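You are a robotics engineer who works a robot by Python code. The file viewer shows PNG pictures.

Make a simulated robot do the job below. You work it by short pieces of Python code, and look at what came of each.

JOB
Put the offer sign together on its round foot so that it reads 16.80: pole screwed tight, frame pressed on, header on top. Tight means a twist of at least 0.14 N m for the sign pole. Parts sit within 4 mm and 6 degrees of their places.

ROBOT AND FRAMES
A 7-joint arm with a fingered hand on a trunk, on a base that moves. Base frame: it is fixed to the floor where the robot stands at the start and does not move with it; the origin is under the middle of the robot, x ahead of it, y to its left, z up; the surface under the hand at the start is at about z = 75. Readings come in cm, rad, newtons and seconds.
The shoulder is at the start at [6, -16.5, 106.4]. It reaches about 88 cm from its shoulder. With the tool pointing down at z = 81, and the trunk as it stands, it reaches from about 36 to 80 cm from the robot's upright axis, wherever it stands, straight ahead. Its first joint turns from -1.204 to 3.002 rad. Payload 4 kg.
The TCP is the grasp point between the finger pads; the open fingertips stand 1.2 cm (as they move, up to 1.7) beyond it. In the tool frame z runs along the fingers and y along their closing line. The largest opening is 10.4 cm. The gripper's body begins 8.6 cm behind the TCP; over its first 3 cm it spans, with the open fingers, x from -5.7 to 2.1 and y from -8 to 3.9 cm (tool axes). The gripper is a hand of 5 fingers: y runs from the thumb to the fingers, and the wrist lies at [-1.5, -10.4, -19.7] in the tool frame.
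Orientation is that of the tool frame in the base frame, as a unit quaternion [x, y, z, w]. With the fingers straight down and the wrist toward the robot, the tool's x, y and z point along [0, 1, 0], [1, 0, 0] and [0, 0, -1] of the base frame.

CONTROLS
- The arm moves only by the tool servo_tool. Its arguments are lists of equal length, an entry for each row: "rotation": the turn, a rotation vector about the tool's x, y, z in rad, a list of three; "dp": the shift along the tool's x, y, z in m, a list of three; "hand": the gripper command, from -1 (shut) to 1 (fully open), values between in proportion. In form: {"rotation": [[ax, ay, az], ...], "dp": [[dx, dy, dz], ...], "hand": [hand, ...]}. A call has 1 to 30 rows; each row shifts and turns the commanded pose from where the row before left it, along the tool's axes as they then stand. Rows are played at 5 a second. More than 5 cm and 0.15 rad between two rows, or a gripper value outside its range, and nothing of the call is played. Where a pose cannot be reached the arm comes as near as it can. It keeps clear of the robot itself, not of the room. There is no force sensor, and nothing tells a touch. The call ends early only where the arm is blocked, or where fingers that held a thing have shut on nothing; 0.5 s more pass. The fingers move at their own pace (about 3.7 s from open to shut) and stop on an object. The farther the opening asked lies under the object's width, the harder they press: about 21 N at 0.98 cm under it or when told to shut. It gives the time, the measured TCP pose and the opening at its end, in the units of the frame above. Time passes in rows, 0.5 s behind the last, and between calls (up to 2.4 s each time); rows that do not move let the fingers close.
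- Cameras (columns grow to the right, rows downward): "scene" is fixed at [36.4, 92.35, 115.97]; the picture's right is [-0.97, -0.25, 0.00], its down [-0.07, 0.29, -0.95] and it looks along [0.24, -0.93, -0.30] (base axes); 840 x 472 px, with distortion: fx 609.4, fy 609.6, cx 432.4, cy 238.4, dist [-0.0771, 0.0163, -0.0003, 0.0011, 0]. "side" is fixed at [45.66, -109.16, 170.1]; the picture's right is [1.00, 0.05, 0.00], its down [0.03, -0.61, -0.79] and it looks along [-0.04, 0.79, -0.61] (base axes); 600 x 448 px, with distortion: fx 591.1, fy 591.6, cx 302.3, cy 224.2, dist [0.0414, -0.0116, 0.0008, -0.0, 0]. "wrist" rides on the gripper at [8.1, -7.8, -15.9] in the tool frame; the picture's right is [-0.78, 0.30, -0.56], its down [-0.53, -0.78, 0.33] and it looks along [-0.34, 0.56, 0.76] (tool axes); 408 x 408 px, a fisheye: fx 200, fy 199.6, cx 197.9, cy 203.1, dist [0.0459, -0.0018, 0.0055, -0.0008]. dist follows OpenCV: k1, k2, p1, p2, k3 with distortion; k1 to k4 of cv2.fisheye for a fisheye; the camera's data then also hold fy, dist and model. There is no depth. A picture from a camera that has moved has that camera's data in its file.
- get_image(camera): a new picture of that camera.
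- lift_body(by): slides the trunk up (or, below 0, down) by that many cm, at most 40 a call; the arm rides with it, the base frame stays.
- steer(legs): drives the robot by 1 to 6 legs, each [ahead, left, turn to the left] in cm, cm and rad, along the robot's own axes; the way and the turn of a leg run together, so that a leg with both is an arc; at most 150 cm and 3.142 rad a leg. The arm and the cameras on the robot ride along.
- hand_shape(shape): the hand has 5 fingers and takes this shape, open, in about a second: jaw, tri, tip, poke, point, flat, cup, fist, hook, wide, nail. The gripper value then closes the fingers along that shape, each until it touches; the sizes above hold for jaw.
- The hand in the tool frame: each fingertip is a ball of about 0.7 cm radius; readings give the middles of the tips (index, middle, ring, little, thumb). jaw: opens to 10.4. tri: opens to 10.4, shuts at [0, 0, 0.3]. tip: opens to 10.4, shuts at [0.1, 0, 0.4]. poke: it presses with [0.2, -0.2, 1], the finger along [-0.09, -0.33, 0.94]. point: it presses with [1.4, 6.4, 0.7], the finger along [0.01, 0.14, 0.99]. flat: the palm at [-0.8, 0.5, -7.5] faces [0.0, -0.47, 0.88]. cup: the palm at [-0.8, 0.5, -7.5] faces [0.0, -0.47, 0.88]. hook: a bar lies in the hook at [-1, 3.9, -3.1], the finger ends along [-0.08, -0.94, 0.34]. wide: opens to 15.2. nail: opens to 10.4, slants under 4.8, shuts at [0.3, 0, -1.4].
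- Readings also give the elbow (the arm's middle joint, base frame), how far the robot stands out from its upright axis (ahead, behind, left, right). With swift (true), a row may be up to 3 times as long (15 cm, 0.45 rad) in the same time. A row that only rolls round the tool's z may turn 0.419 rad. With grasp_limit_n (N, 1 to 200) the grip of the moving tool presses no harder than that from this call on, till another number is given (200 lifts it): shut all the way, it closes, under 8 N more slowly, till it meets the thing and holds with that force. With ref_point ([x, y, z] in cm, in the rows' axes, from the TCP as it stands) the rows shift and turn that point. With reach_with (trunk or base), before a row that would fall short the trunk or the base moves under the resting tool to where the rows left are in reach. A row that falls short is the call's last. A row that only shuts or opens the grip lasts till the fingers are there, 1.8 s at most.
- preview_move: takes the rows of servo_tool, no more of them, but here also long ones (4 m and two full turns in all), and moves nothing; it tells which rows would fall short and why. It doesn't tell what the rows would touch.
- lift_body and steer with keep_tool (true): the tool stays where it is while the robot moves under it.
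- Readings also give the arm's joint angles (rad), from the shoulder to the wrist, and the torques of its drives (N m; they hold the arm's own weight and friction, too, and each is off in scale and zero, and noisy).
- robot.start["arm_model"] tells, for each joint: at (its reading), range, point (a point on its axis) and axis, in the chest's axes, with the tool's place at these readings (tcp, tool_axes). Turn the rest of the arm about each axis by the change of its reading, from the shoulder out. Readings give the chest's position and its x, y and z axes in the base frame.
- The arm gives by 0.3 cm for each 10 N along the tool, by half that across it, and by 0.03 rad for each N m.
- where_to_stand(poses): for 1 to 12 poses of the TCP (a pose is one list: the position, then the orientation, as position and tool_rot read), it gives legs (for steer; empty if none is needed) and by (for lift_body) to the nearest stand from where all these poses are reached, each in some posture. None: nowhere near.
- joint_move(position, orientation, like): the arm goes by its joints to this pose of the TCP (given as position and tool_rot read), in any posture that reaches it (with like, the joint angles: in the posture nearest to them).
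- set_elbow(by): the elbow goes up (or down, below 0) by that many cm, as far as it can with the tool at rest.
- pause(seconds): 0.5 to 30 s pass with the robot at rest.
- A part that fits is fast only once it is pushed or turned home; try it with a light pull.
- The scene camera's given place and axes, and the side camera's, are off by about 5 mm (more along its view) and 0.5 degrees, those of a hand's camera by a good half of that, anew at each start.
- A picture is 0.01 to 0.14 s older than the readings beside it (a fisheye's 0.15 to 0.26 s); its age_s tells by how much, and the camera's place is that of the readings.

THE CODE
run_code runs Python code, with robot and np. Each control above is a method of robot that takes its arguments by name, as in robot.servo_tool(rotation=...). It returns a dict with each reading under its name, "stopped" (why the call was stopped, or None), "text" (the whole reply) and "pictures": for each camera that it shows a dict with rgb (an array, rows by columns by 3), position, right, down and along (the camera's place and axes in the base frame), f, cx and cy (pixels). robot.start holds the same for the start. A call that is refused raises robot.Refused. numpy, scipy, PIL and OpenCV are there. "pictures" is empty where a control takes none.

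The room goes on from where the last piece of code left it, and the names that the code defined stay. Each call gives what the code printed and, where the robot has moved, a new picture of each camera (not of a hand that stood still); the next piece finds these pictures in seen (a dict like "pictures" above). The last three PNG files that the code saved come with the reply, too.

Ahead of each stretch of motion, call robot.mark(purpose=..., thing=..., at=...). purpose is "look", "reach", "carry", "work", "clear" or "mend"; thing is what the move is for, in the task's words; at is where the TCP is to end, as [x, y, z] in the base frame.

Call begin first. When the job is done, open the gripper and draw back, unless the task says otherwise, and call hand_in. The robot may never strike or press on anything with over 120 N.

Request:
begin()

```text
The code runs in /workdir/runs/start0.
t: 0.0
position: [50.65, 12.37, 107.85]
tool_rot: [0.707, 0.707, 0.0, -0.002]
grip_width: 10.36
shape: jaw
fingertips: [[0.6, 5.73, 0.32], [-1.16, 5.93, 0.46], [-2.81, 5.96, 0.0], [-4.3, 5.7, -1.86], [-0.04, -5.88, 0.14]]
joint angles: [1.969, 0.159, -1.379, 1.614, -1.812, 1.728, -1.73]
joint torques: [15.45, 1.47, 7.72, -1.61, -0.8, 0.13, -0.04]
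elbow: [37.09, -20.05, 120.0]
trunk travel left (down, up): [-55.9, 35.1]
robot x, y, heading: [-0.04, 0.17, 0.003]
stands out: [58.2, 24.0, 24.0, 26.2]
chest position: [0.32, 0.01, 106.38]
chest axes: [[1.0, 0.0, -0.0028], [0.0, 1.0, 0.0009], [0.0028, -0.0009, 1.0]]
at 0 s; pictures: scene, wrist, side
```

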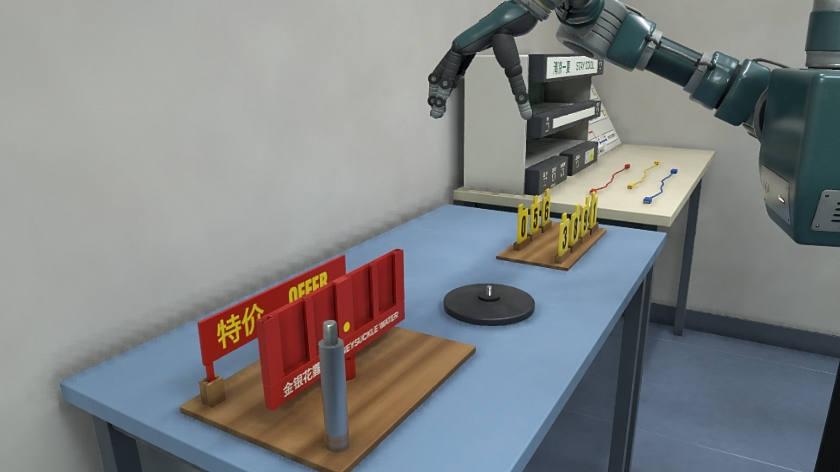

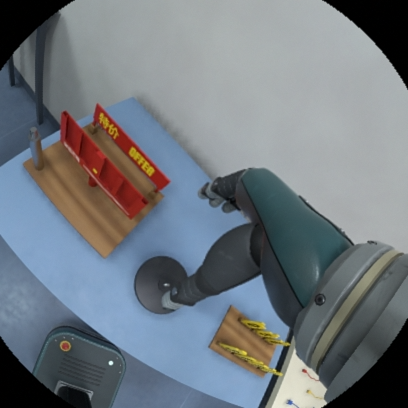

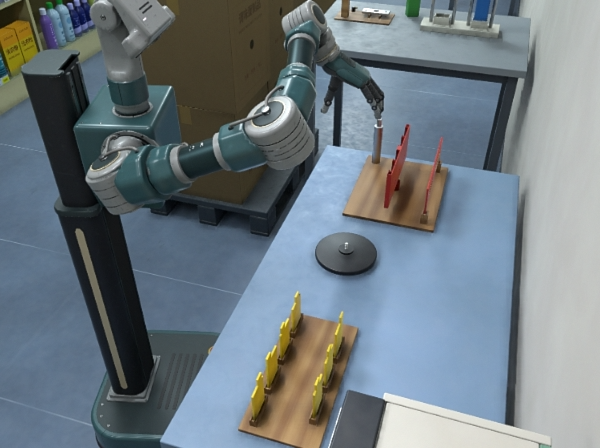

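```python
import numpy as np, cv2, json
from PIL import Image
s=robot.start
print(s.keys())
for k,v in s.items():
    if k not in('pictures',): print(k, v)
for c,p in s['pictures'].items():
    print(c,{k:(v if k!='rgb' else v.shape) for k,v in p.items()})
def crop(p,box,sc,name):
    im=Image.fromarray(np.asarray(p['rgb'],dtype=np.uint8)).crop(box)
    im=im.resize((int(im.width*sc),int(im.height*sc)),Image.BICUBIC); im.save(name)
P0=s['pictures']
crop(P0['scene'],(170,230,490,472),4,'a.png')
crop(P0['scene'],(430,170,630,340),6,'b.png')
crop(P0['side'],(220,100,480,448),4,'c.png')
```

```text
dict_keys(['stopped', 'text', 't', 'position', 'tool_rot', 'grip_width', 'shape', 'fingertips', 'joint angles', 'joint torques', 'elbow', 'trunk travel left (down, up)', 'robot x, y, heading', 'stands out', 'chest position', 'chest axes', 'pictures', 'arm_model'])
stopped None
text t: 0.0
position: [50.65, 12.37, 107.85]
tool_rot: [0.707, 0.707, 0.0, -0.002]
grip_width: 10.36
shape: jaw
fingertips: [[0.6, 5.73, 0.32], [-1.16, 5.93, 0.46], [-2.81, 5.96, 0.0], [-4.3, 5.7, -1.86], [-0.04, -5.88, 0.14]]
joint angles: [1.969, 0.159, -1.379, 1.614, -1.812, 1.728, -1.73]
joint torques: [15.45, 1.47, 7.72, -1.61, -0.8, 0.13, -0.04]
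elbow: [37.09, -20.05, 120.0]
trunk travel left (down, up): [-55.9, 35.1]
robot x, y, heading: [-0.04, 0.17, 0.003]
stands out: [58.2, 24.0, 24.0, 26.2]
chest position: [0.32, 0.01, 106.38]
chest axes: [[1.0, 0.0, -0.0028], [0.0, 1.0, 0.0009], [0.0028, -0.0009, 1.0]]
t 0.0
position [50.65, 12.37, 107.85]
tool_rot [0.707, 0.707, 0.0, -0.002]
grip_width 10.36
shape jaw
fingertips [[0.6, 5.73, 0.32], [-1.16, 5.93, 0.46], [-2.81, 5.96, 0.0], [-4.3, 5.7, -1.86], [-0.04, -5.88, 0.14]]
joint angles [1.969, 0.159, -1.379, 1.614, -1.812, 1.728, -1.73]
joint torques [15.45, 1.47, 7.72, -1.61, -0.8, 0.13, -0.04]
elbow [37.09, -20.05, 120.0]
trunk travel left (down, up) [-55.9, 35.1]
robot x, y, heading [-0.04, 0.17, 0.003]
stands out [58.2, 24.0, 24.0, 26.2]
chest position [0.32, 0.01, 106.38]
chest axes [[1.0, 0.0, -0.0028], [0.0, 1.0, 0.0009], [0.0028, -0.0009, 1.0]]
arm_model {'at': [1.96943, 0.15935, -1.37916, 1.61356, -1.81148, 1.7284, -1.72962], 'range': [[-1.15192, 2.96706], [-0.40143, 2.56563], [-2.56563, 2.56563], [0.03491, 2.51327], [-2.86234, 2.86234], [-2.00713, 2.00713], [-3.00197, 3.00197]], 'point': [[5.71, -9.41, 0.01], [5.71, -16.41, 0.02], [14.98, -18.02, 3.96], [36.74, -19.85, 13.61], [38.87, -10.1, 16.64], [39.53, 11.13, 21.4], [42.85, 11.12, 17.02]], 'axis': [[0.0, -1.0, 0.0009], [0.3908, -0.0008, -0.9205], [0.9088, -0.1584, 0.3859], [-0.4114, -0.1872, 0.892], [0.0301, 0.9754, 0.2186], [-0.7866, 0.158, -0.5969], [0.6044, -0.001, -0.7967]], 'slides': [False, False, False, False, False, False, False], 'tcp': [50.04, 12.6, 1.71], 'tool_axes': [[0.0005, 1.0, -0.0009], [1.0, -0.0005, 0.0032], [0.0032, -0.0009, -1.0]]}
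scene {'position': array([ 36.4 ,  92.35, 115.97]), 'right': array([-0.9692, -0.2464,  0.    ]), 'down': array([-0.073 ,  0.2873, -0.955 ]), 'along': array([ 0.2353, -0.9256, -0.2965]), 'f': 609.4, 'cx': 432.4, 'cy': 238.4, 'fy': 609.6, 'dist': array([-0.0771,  0.0163, -0.0003,  0.0011,  0.    ]), 'model': 'radial', 'age_s': 0.042, 'rgb': (472, 840, 3)}
wrist {'position': array([ 42.83,  20.57, 123.87]), 'right': array([ 0.2967, -0.7761,  0.5564]), 'down': array([-0.7771, -0.535 , -0.3317]), 'along': array([ 0.5551, -0.3339, -0.7618]), 'f': 200.0, 'cx': 197.9, 'cy': 203.1, 'fy': 199.6, 'dist': array([ 0.0459, -0.0018,  0.0055, -0.0008]), 'model': 'fisheye', 'age_s': 0.235, 'rgb': (408, 408, 3)}
side {'position': array([  45.66, -109.16,  170.1 ]), 'right': array([0.9989, 0.0461, 0.    ]), 'down': array([ 0.0283, -0.6131, -0.7895]), 'along': array([-0.0364,  0.7886, -0.6138]), 'f': 591.1, 'cx': 302.3, 'cy': 224.2, 'fy': 591.6, 'dist': array([ 0.0414, -0.0116,  0.0008, -0.    ,  0.    ]), 'model': 'radial', 'age_s': 0.017, 'rgb': (448, 600, 3)}
at 0 s; pictures: a.png, b.png, c.png
```

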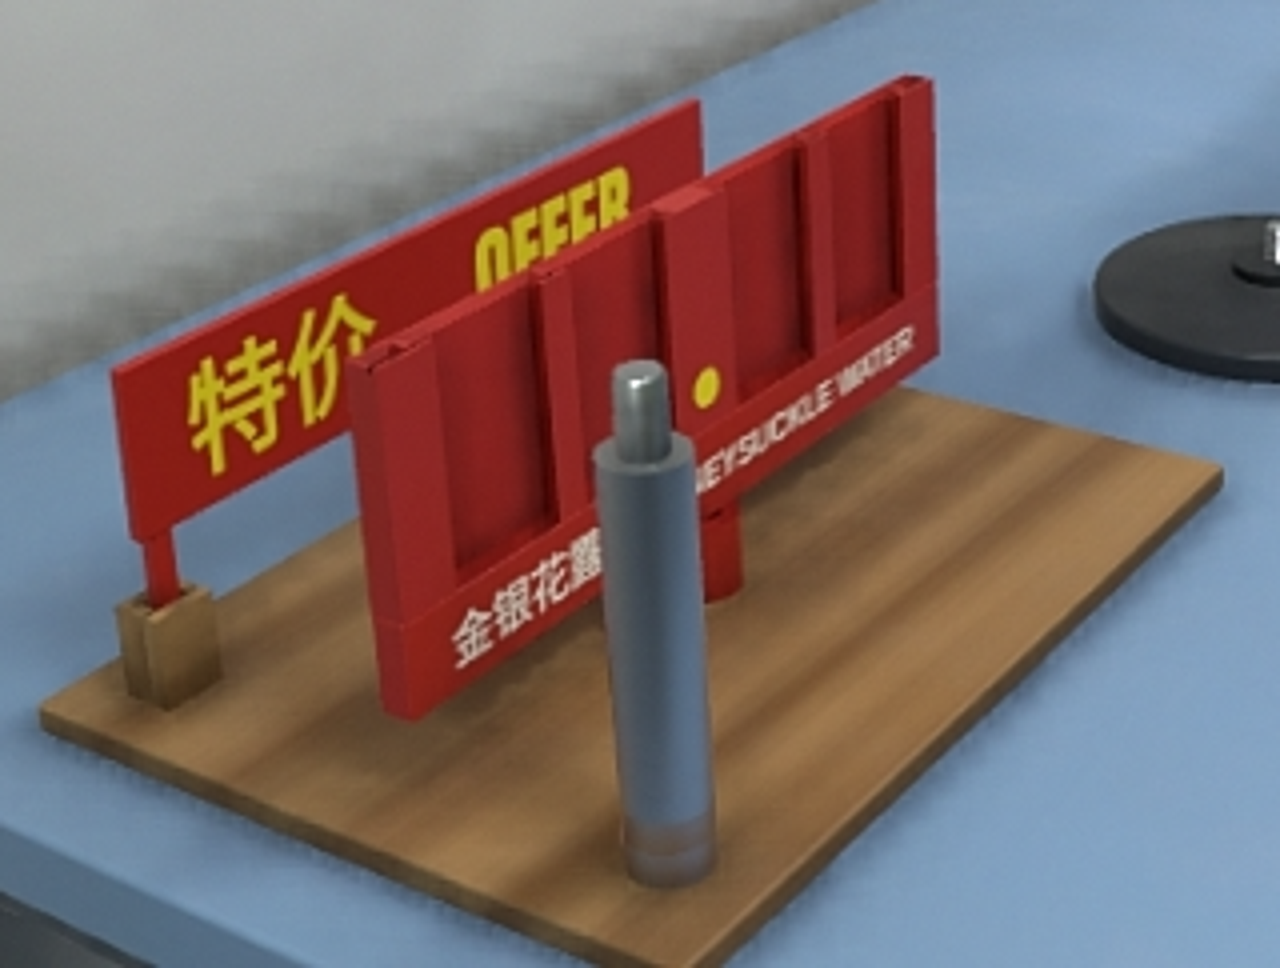

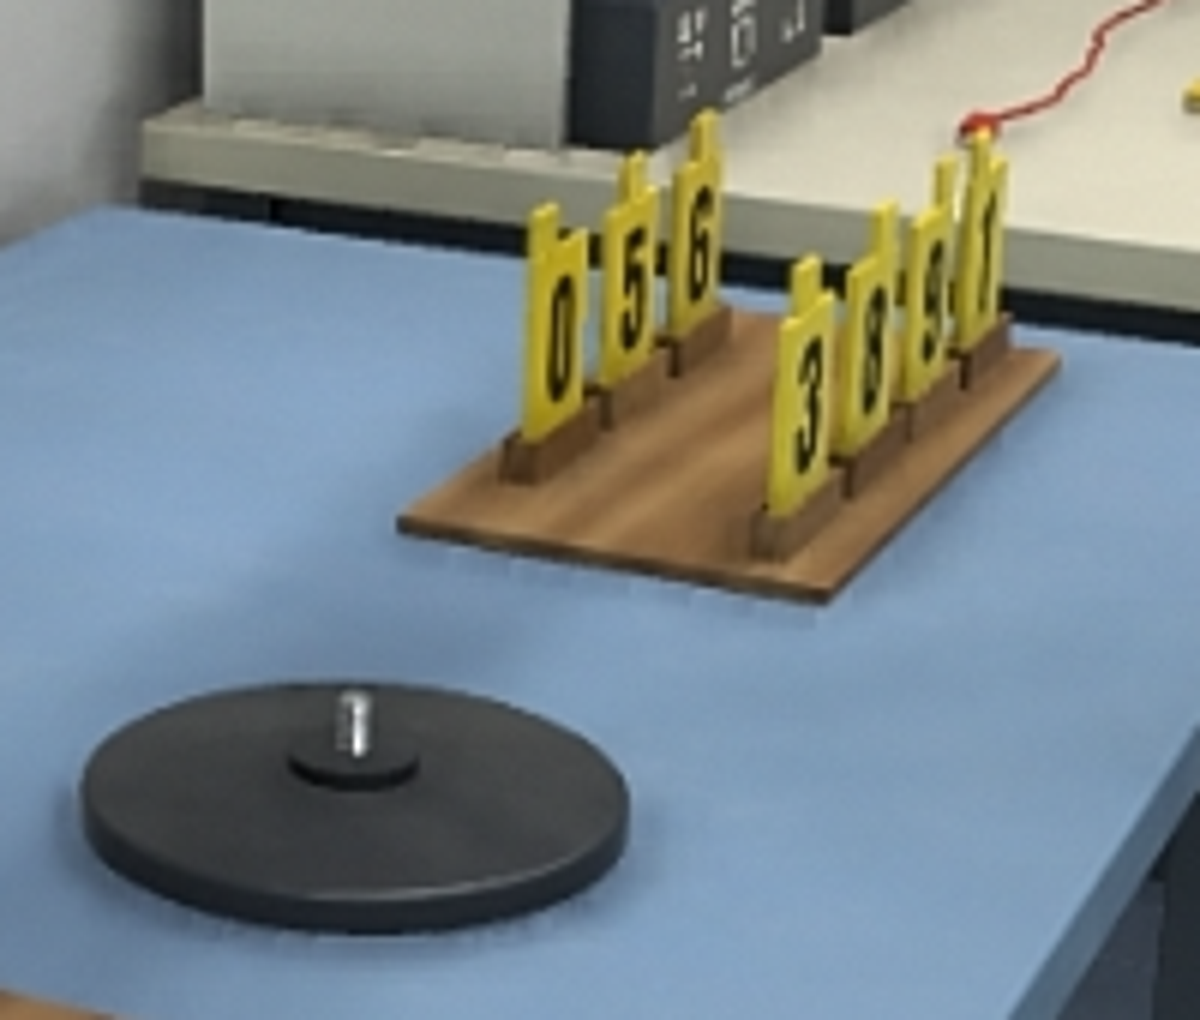

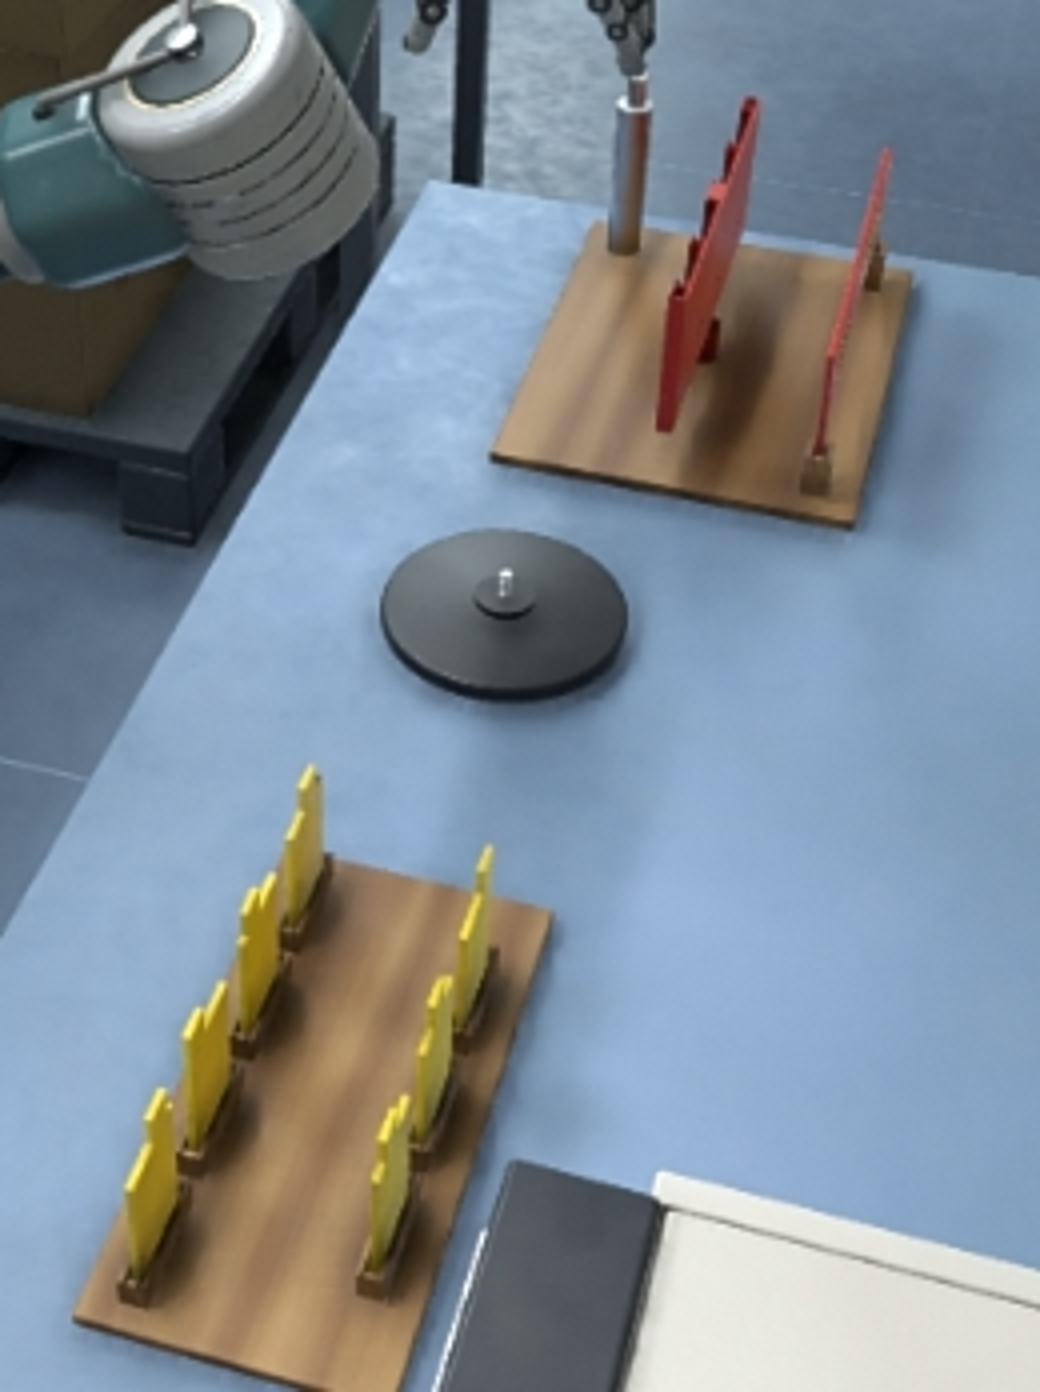

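```python
from scipy.spatial.transform import Rotation as Rot
from scipy.optimize import least_squares
from PIL import ImageDraw
def camR(p):
    R=np.array([p['right'],p['down'],p['along']],float)
    U,_,Vt=np.linalg.svd(R); return U@Vt
def K(p): return np.array([[p['f'],0,p['cx']],[0,p['fy'],p['cy']],[0,0,1.]])
def proj(p,X):
    X=np.atleast_2d(np.asarray(X,float)); Xc=(X-p['position'])@camR(p).T
    if p['model']=='fisheye':
        r=np.hypot(Xc[:,0],Xc[:,1]); th=np.arctan2(r,Xc[:,2]); k=p['dist']
        td=th*(1+k[0]*th**2+k[1]*th**4+k[2]*th**6+k[3]*th**8)
        return np.c_[p['f']*td*Xc[:,0]/r+p['cx'],p['fy']*td*Xc[:,1]/r+p['cy']]
    uv,_=cv2.projectPoints(Xc,np.zeros(3),np.zeros(3),K(p),np.asarray(p['dist'],float))
    return uv[:,0]
def ray(p,uv):
    uv=np.asarray(uv,float).reshape(1,1,2)
    if p['model']=='fisheye':
        x=(uv[0,0,0]-p['cx'])/p['f']; y=(uv[0,0,1]-p['cy'])/p['fy']; td=np.hypot(x,y); th=td; k=p['dist']
        for i in range(30): th=td/(1+k[0]*th**2+k[1]*th**4+k[2]*th**6+k[3]*th**8)
        d=np.array([np.sin(th)*x/td,np.sin(th)*y/td,np.cos(th)])
    else:
        n=cv2.undistortPoints(uv,K(p),np.asarray(p['dist'],float))[0,0]; d=np.array([n[0],n[1],1.])
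    d=camR(p).T@d; return np.asarray(p['position'],float),d/np.linalg.norm(d)
def onz(p,uv,z):
    o,d=ray(p,uv); return o+d*(z-o[2])/d[2]
def tri(obs):
    A=np.zeros((3,3));b=np.zeros(3)
    for p,uv in obs:
        o,d=ray(p,uv); M=np.eye(3)-np.outer(d,d); A+=M;b+=M@o
    X=np.linalg.solve(A,b)
    r=least_squares(lambda X:np.concatenate([proj(p,X)[0]-uv for p,uv in obs]),X)
    return r.x.round(2),r.fun.round(1)
def zoom(p,box,sc,name,pts=None,grid=10,lines=None,gain=1.0):
    a=np.asarray(p['rgb'],dtype=float)
    if gain!=1: a=255*(a/255)**(1/gain)
    im=Image.fromarray(np.clip(a,0,255).astype(np.uint8)).crop(box)
    im=im.resize((int(im.width*sc),int(im.height*sc)),Image.BICUBIC)
    d=ImageDraw.Draw(im)
    f=lambda u,v:((u-box[0]+.5)*sc,(v-box[1]+.5)*sc)
    if grid:
        for u in range((box[0]//grid+1)*grid,box[2],grid):
            x,_=f(u,0); d.line([x,0,x,8],fill=(255,255,255)); d.text((x+2,8),str(u),fill=(255,255,255))
            for v in range((box[1]//grid+1)*grid,box[3],grid):
                x,y=f(u,v); d.rectangle([x-1,y-1,x,y],fill=(0,255,0))
        for v in range((box[1]//grid+1)*grid,box[3],grid):
            _,y=f(0,v); d.line([0,y,8,y],fill=(255,255,255)); d.text((10,y-5),str(v),fill=(255,255,255))
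    if pts is not None:
        for u,v in pts:
            x,y=f(u,v); d.line([x-5,y,x+5,y],fill=(255,0,255)); d.line([x,y-5,x,y+5],fill=(255,0,255))
    if lines is not None:
        for L in lines:
            d.line([f(u,v) for u,v in L],fill=(0,255,255))
    im.save(name)
r=robot.get_image(camera='scene'); print(r.keys(), r['text'])
q=r['pictures']['scene']; print(np.abs(q['rgb'].astype(float)-P0['scene']['rgb']).mean())
zoom(P0['scene'],(490,180,620,280),10,'a.png')
zoom(P0['wrist'],(10,90,200,270),6,'b.png')
zoom(P0['wrist'],(120,240,310,400),6,'c.png')
```

```text
dict_keys(['stopped', 'text', 'taken', 'pictures']) taken
0.8632373217648641
at 0 s; pictures: a.png, b.png, c.png
```

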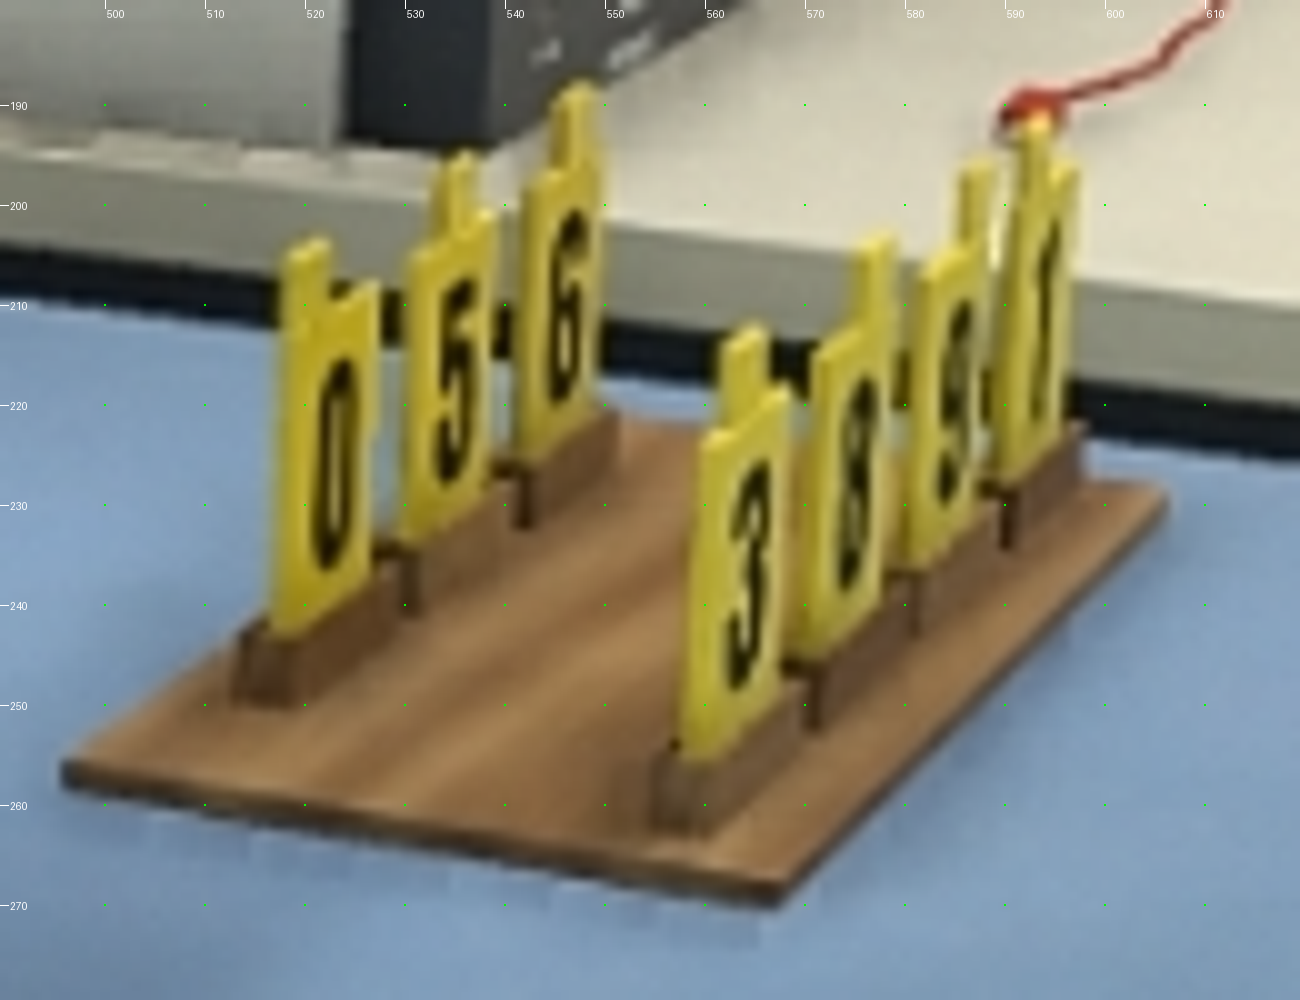

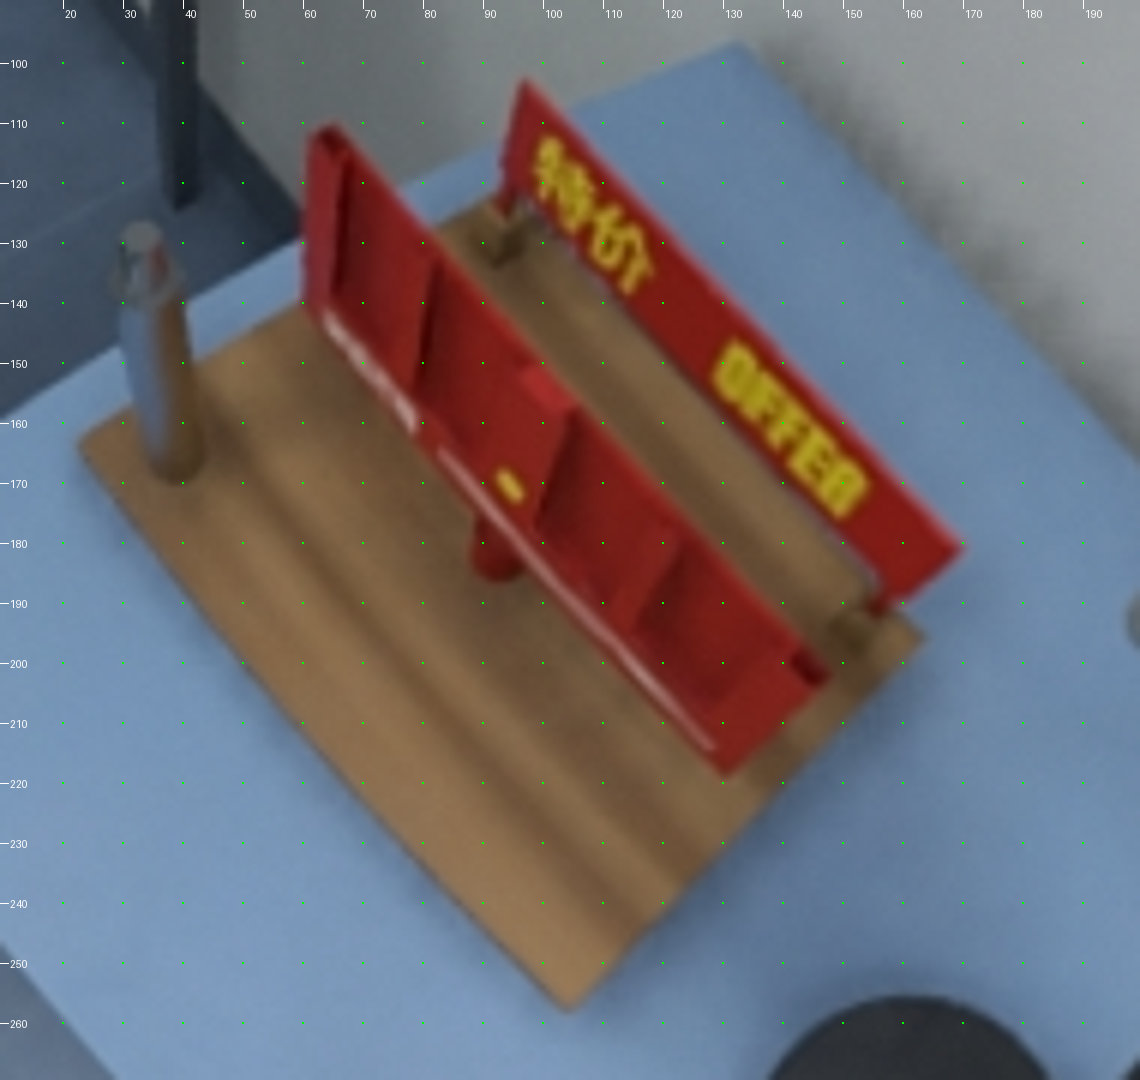

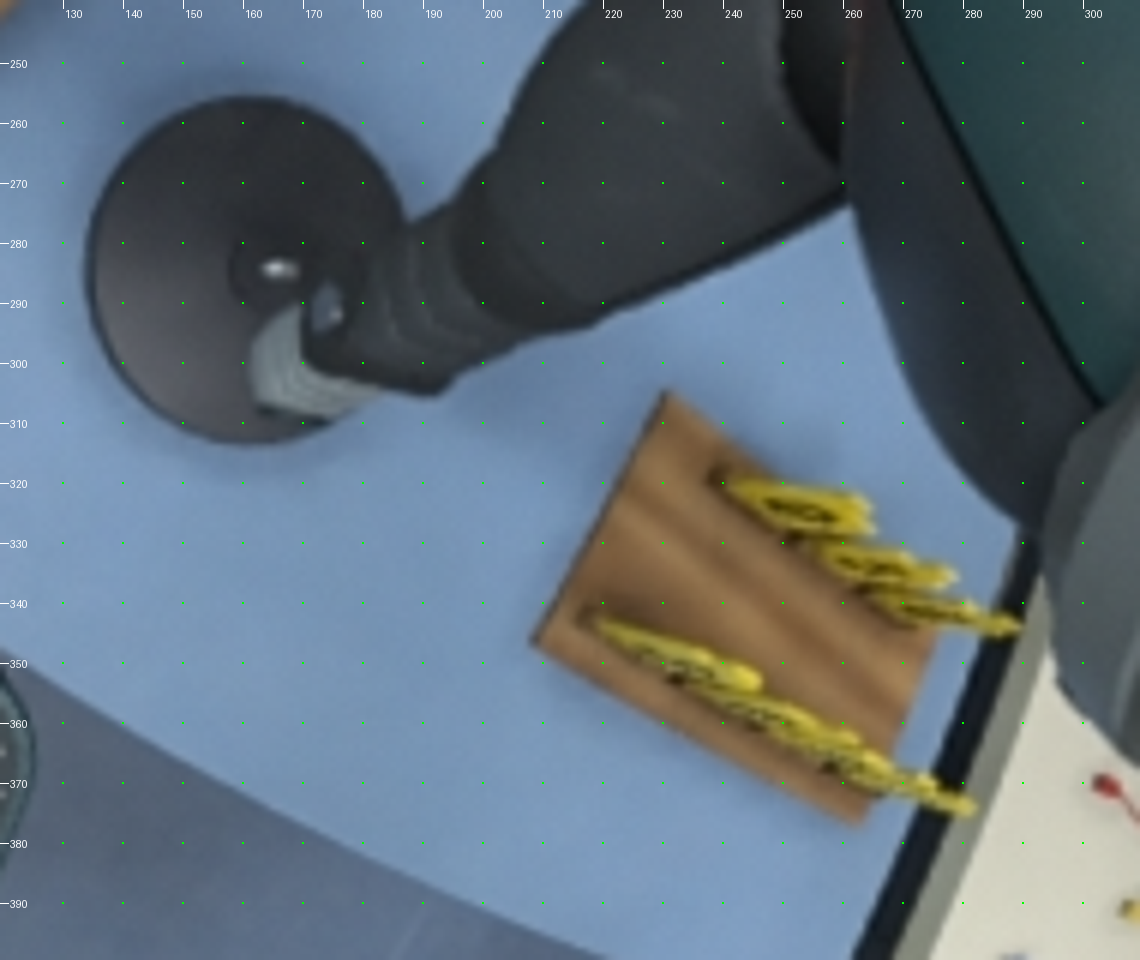

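```python
def snap(cam,n=4):
    ps=[robot.get_image(camera=cam)['pictures'][cam] for i in range(n)]
    p=dict(ps[-1]); p['rgb']=np.mean([q['rgb'].astype(float) for q in ps],0); return p
A0={c:snap(c,6) for c in('scene','side','wrist')}
zoom(A0['side'],(335,110,460,240),9,'a.png')
zoom(A0['side'],(230,280,370,448),7,'b.png')
zoom(A0['side'],(305,220,390,285),14,'c.png',gain=1.4)
```

```text
at 0 s; pictures: a.png, b.png, c.png
```

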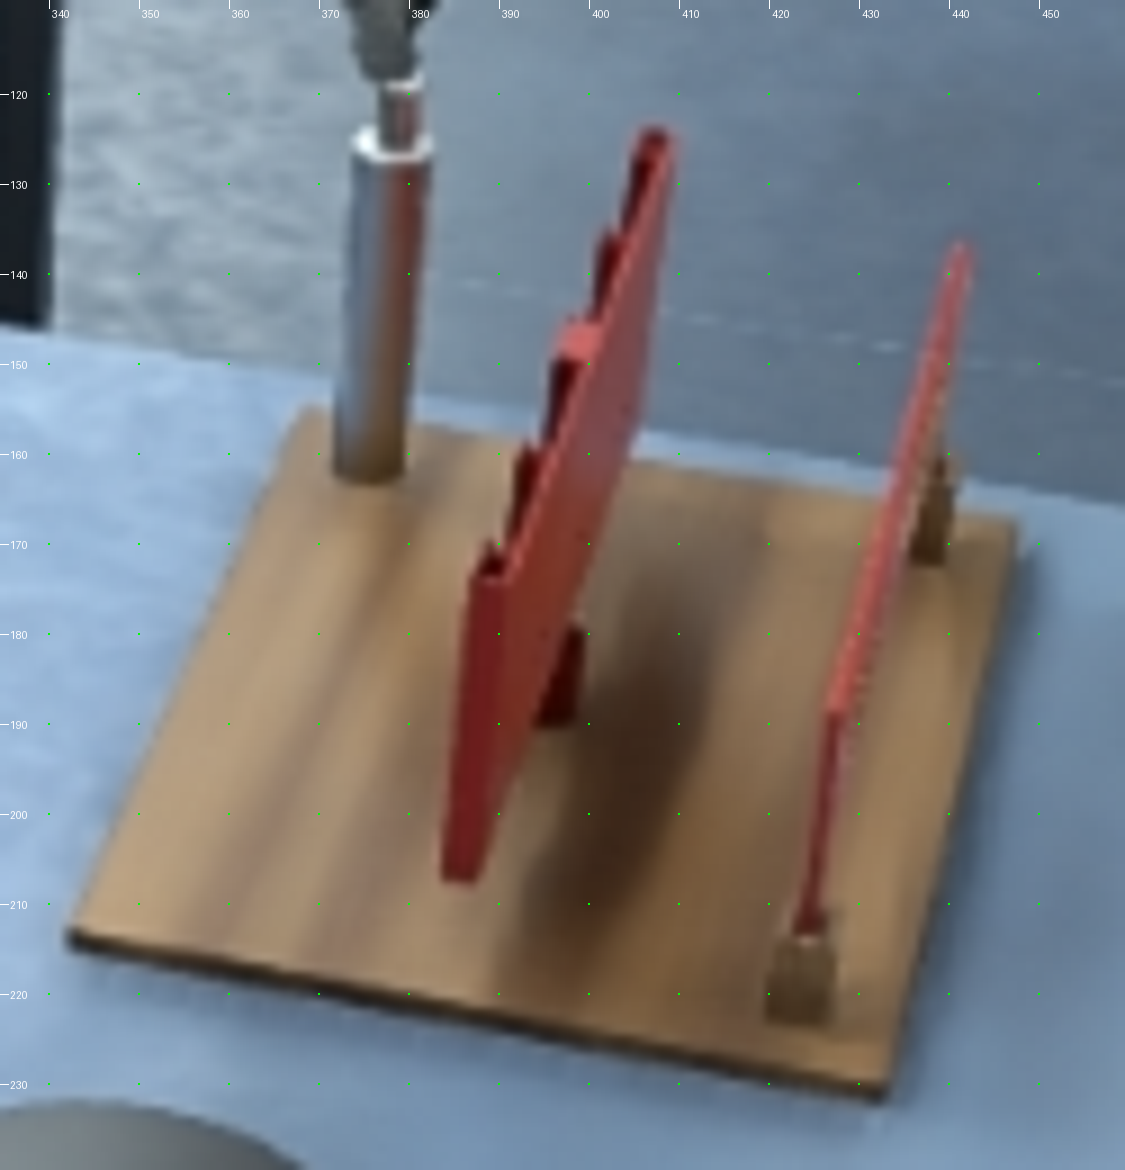

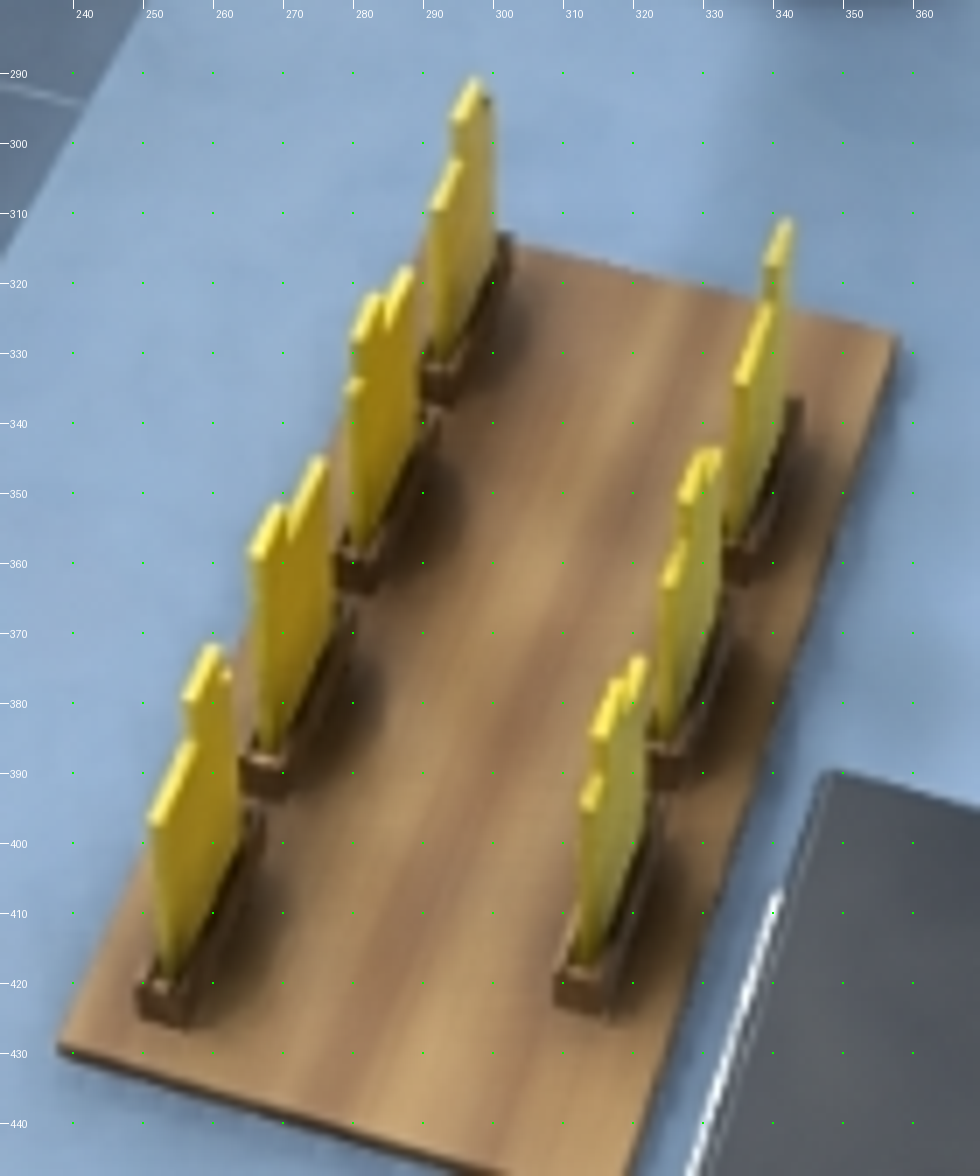

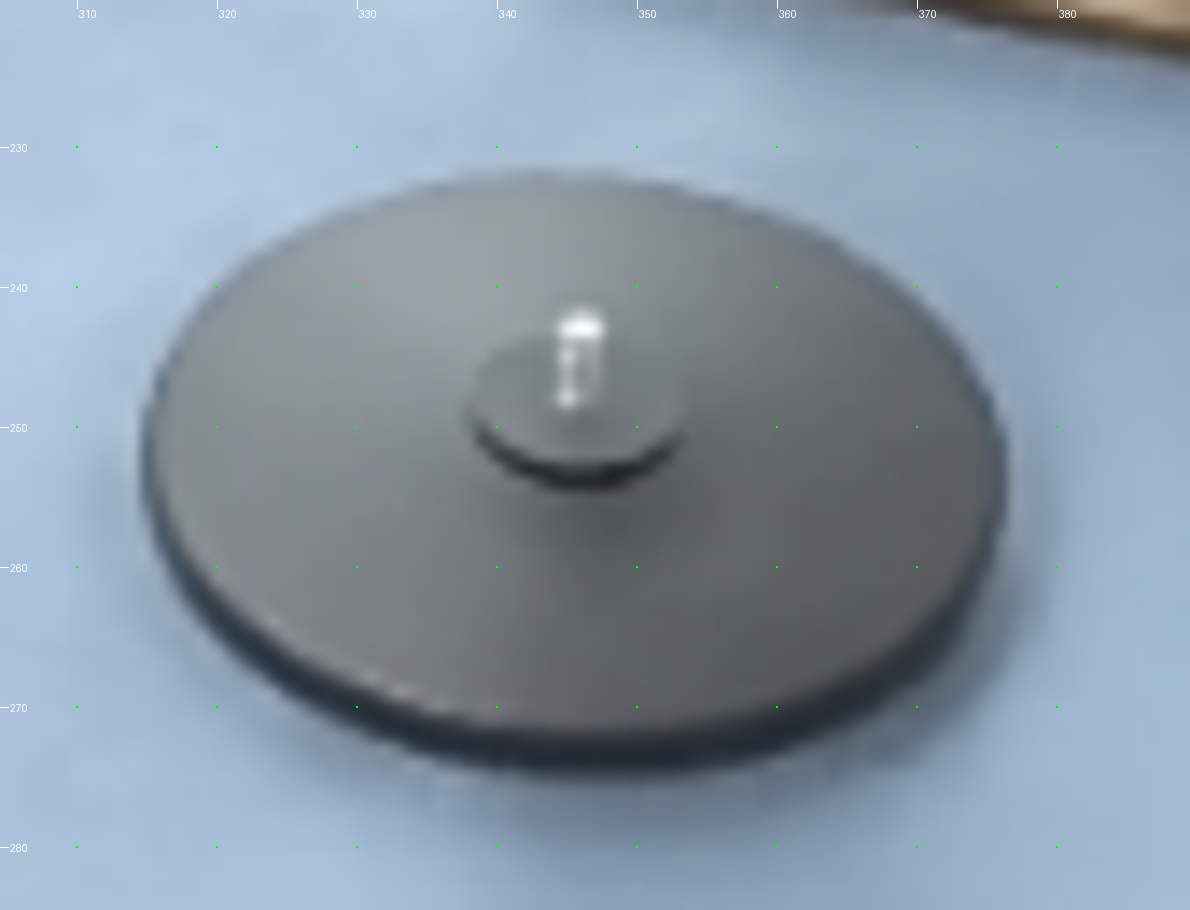

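```python
zoom(A0['scene'],(170,290,310,430),8,'a.png')
zoom(A0['scene'],(290,235,420,365),9,'b.png')
zoom(A0['scene'],(430,270,550,370),10,'c.png',gain=1.4)
```

```text
at 0 s; pictures: a.png, b.png, c.png
```

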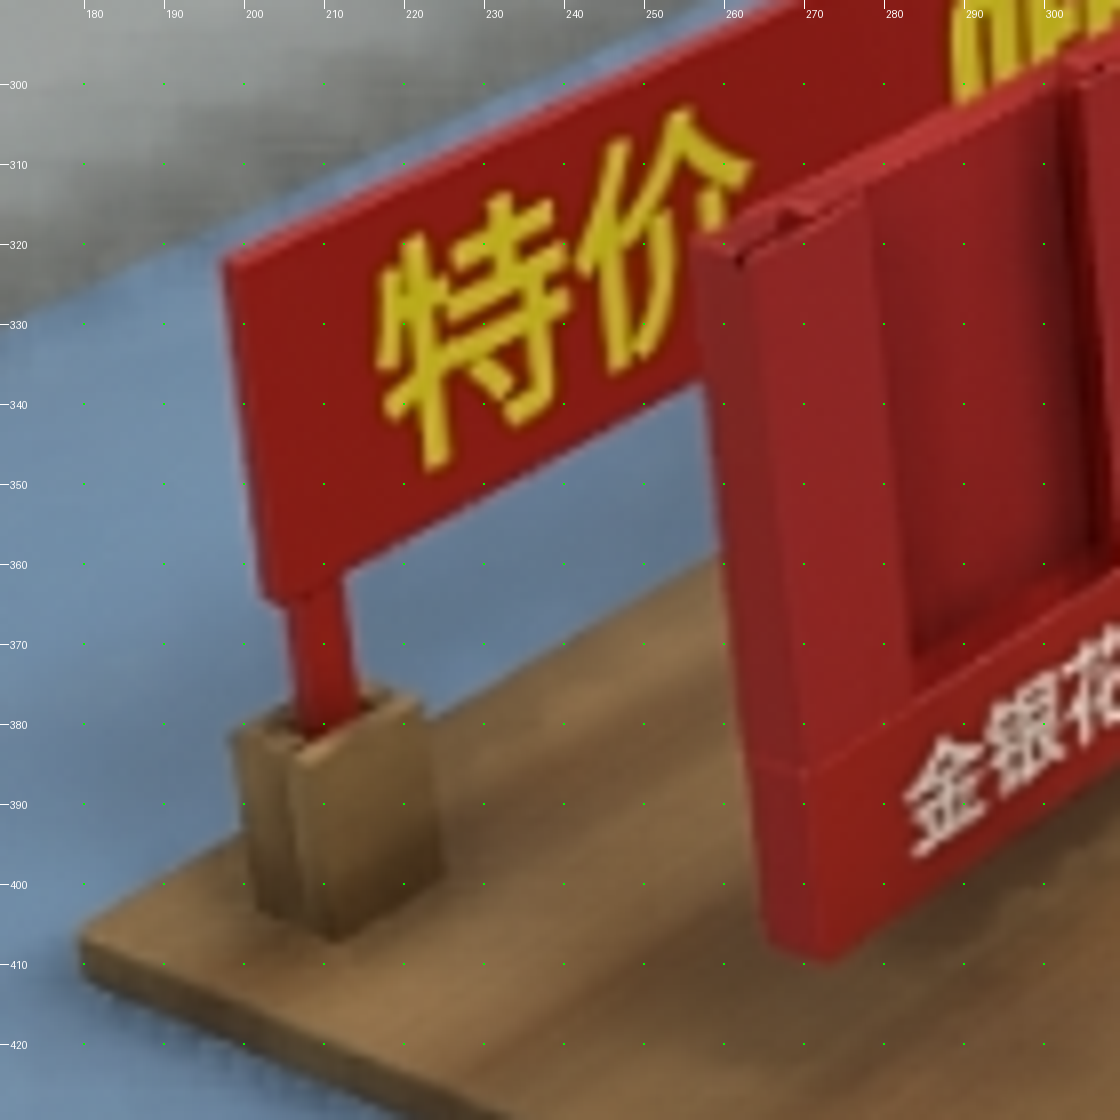

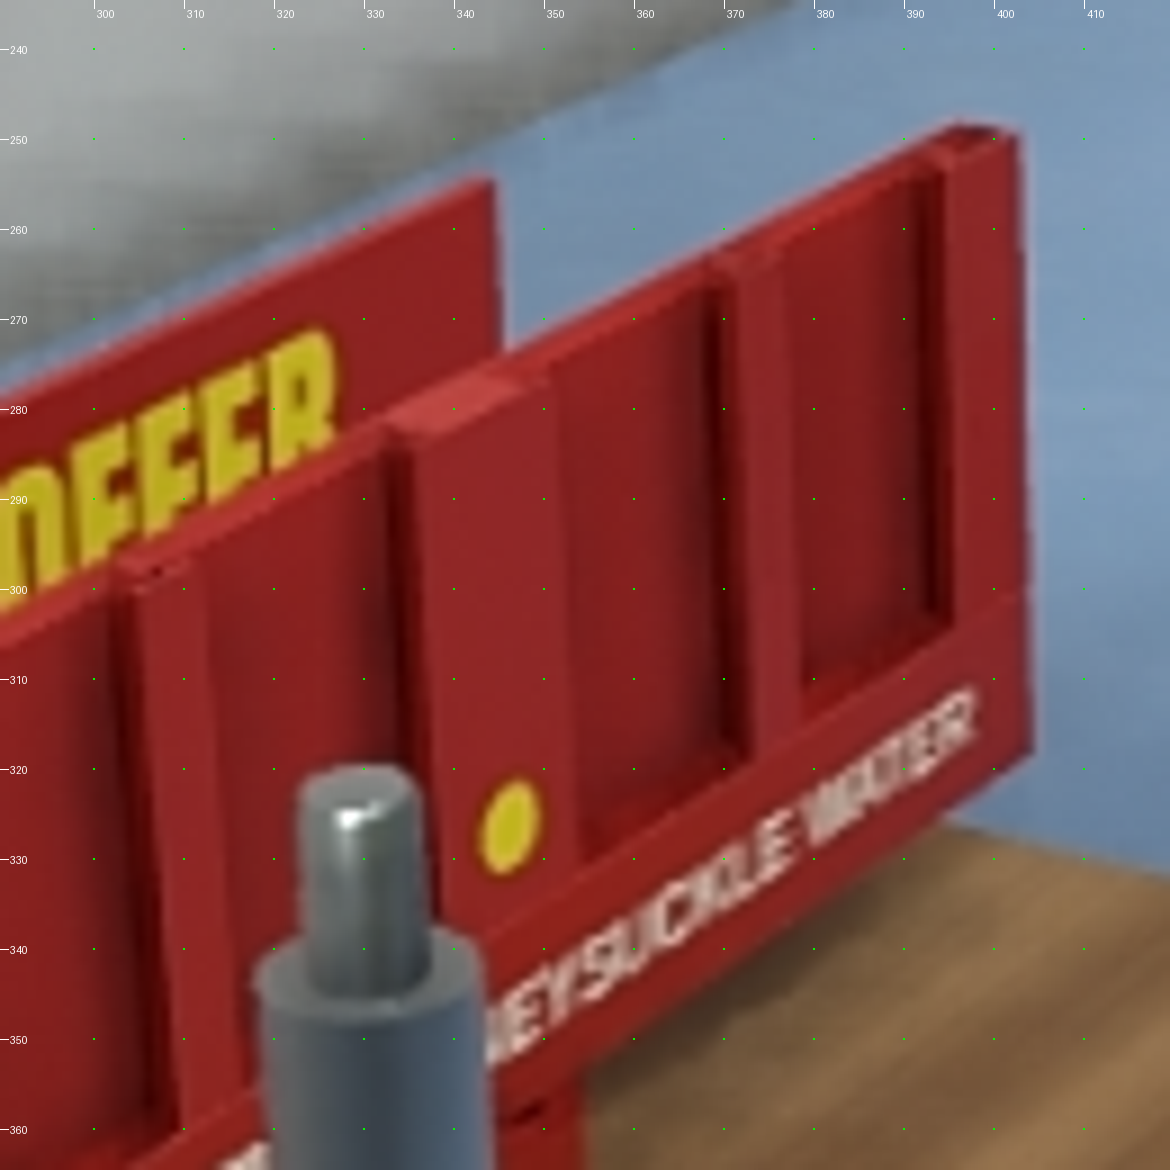

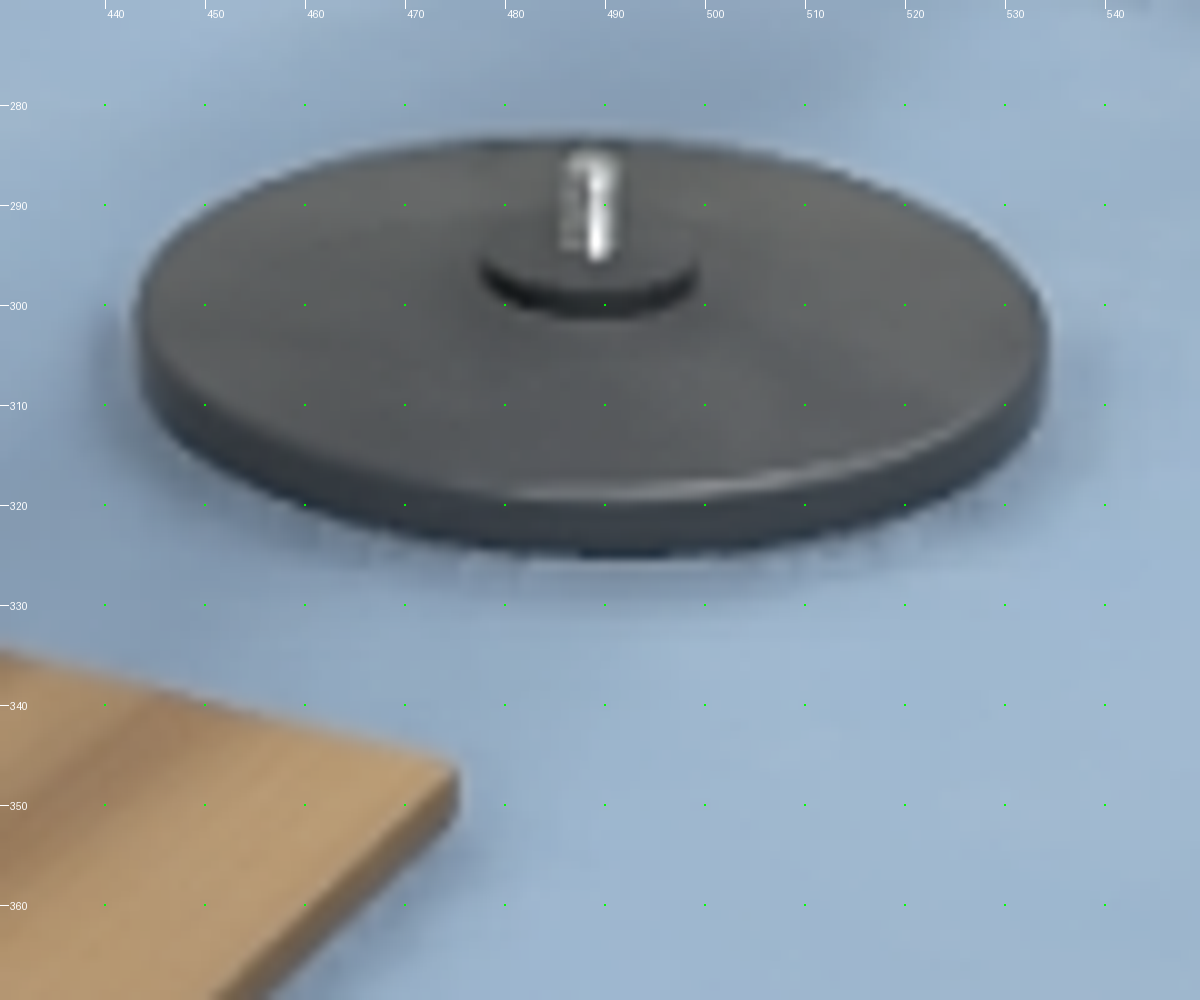

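```python
def Rof(s): return Rot.from_quat(s['tool_rot']).as_matrix()
def tipsW(s): return np.array(s['position'])+np.array(s['fingertips'])@Rof(s).T
S=robot.start
T=tipsW(S); print(T)
for c in A0: print(c,proj(A0[c],T).round(1))
zoom(A0['scene'],(415,50,545,130),9,'a.png',pts=proj(A0['scene'],T),gain=1.3)
zoom(A0['side'],(310,70,400,130),12,'b.png',pts=proj(A0['side'],T),gain=1.3)
zoom(A0['wrist'],(150,160,270,320),7,'c.png',pts=proj(A0['wrist'],T),gain=1.3)
OBS={'B1a':dict(scene=(475.3,346.0),side=(341.8,212.3),wrist=(104.2,258.3)),
'B1b':dict(side=(433.0,229.8),wrist=(163.8,195.3)),
'B1c':dict(scene=(179.2,406.3),side=(447.8,167.5)),
'B1d':dict(side=(368.3,154.6),wrist=(22.3,163.3)),
'Ha':dict(scene=(198,322),side=(441.3,136.5),wrist=(97,102.5)),
'Hb':dict(scene=(343.5,254),side=(427.3,188.5),wrist=(170,180.7)),
'Fa':dict(scene=(262.5,322.5),side=(405.5,123.5)),
'Fb':dict(scene=(402.7,249.2),side=(386.8,174.3)),
'Fc':dict(scene=(404.5,318.3),side=(383.5,207.5),wrist=(130.5,219)),
'pole':dict(scene=(329.3,322.7),side=(379.2,118.3),wrist=(33.2,128.7)),
'stud':dict(scene=(488.7,285.3),side=(346,242.5),wrist=(167.5,284.2)),
'B2a':dict(scene=(567.3,267.7),wrist=(208.3,346.5)),
'B2b':dict(scene=(495.6,255.6),side=(358,327.6),wrist=(230.8,304.3)),
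'B2c':dict(scene=(606.3,228.2),side=(237.8,428.3),wrist=(262.7,377)),
'dot':dict(scene=(346.2,326.4),wrist=(94.4,170.6))}
for k,o in OBS.items(): print(k,*tri([(A0[c],uv) for c,uv in o.items()]))
```

```text
[[ 56.37907424  12.97092576 107.5154906 ]
 [ 56.57867036  11.21132964 107.36994718]
 [ 56.60996491   9.56003509 107.82519105]
 [ 56.35522164   8.06477836 109.68169669]
 [ 44.76962733  12.33037267 107.72652156]]
scene [[433.9 116.4]
 [435.6 116.1]
 [438.3 111.6]
 [442.7  97.2]
 [522.2 116.7]]
side [[374.3 113.2]
 [375.5 117.5]
 [376.2 119.1]
 [376.1 114.7]
 [323.1 112.6]]
wrist [[205.2 193.9]
 [216.4 201.4]
 [229.2 207.3]
 [248.7 210.8]
 [174.7 298.2]]
B1a [49.69 16.54 76.44] [-1.4 -0.4 -2.4  0.5 -0.2  0.2]
B1b [73.3  10.48 76.24] [-0.7  0.4  0.4 -0.9]
B1c [80.86 39.92 76.03] [-1.  -0.7 -2.3  1.7]
B1d [58.07 45.86 76.62] [-1.5  0.6  0.6 -1.1]
Ha [77.4  38.83 86.94] [-0.9 -0.7 -1.9  1.6 -0.1  0.1]
Hb [70.39 12.93 87.12] [-1.4 -0.4 -2.2  0.7  0.5  0.2]
Fa [67.38 41.66 89.36] [-0.7 -0.5 -2.   1.3]
Fb [60.43 15.26 89.44] [-1.2 -0.5 -2.1  0.8]
Fc [60.33 15.59 79.07] [-1.8 -0.5 -2.7  0.5  0.1  0.7]
pole [59.78 42.02 90.45] [-1.2 -0.8 -2.5  1.9 -0.6  0.4]
stud [50.54  0.77 79.35] [-1.8  0.  -2.3 -0.   0.4  0.4]
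B2a [ 38.46 -18.63  76.61] [-0.9  0.1 -0.2  1.3]
B2b [ 53.05 -23.37  76.14] [-1.8  0.5 -2.  -0.1  1.3  0.1]
B2c [ 31.02 -48.27  76.29] [-2.1  1.1 -1.7 -0.5  1.3  0.1]
dot [63.66 28.54 83.3 ] [-0.2 -0.1 -0.2  0.4]
at 0 s; pictures: a.png, b.png, c.png
```

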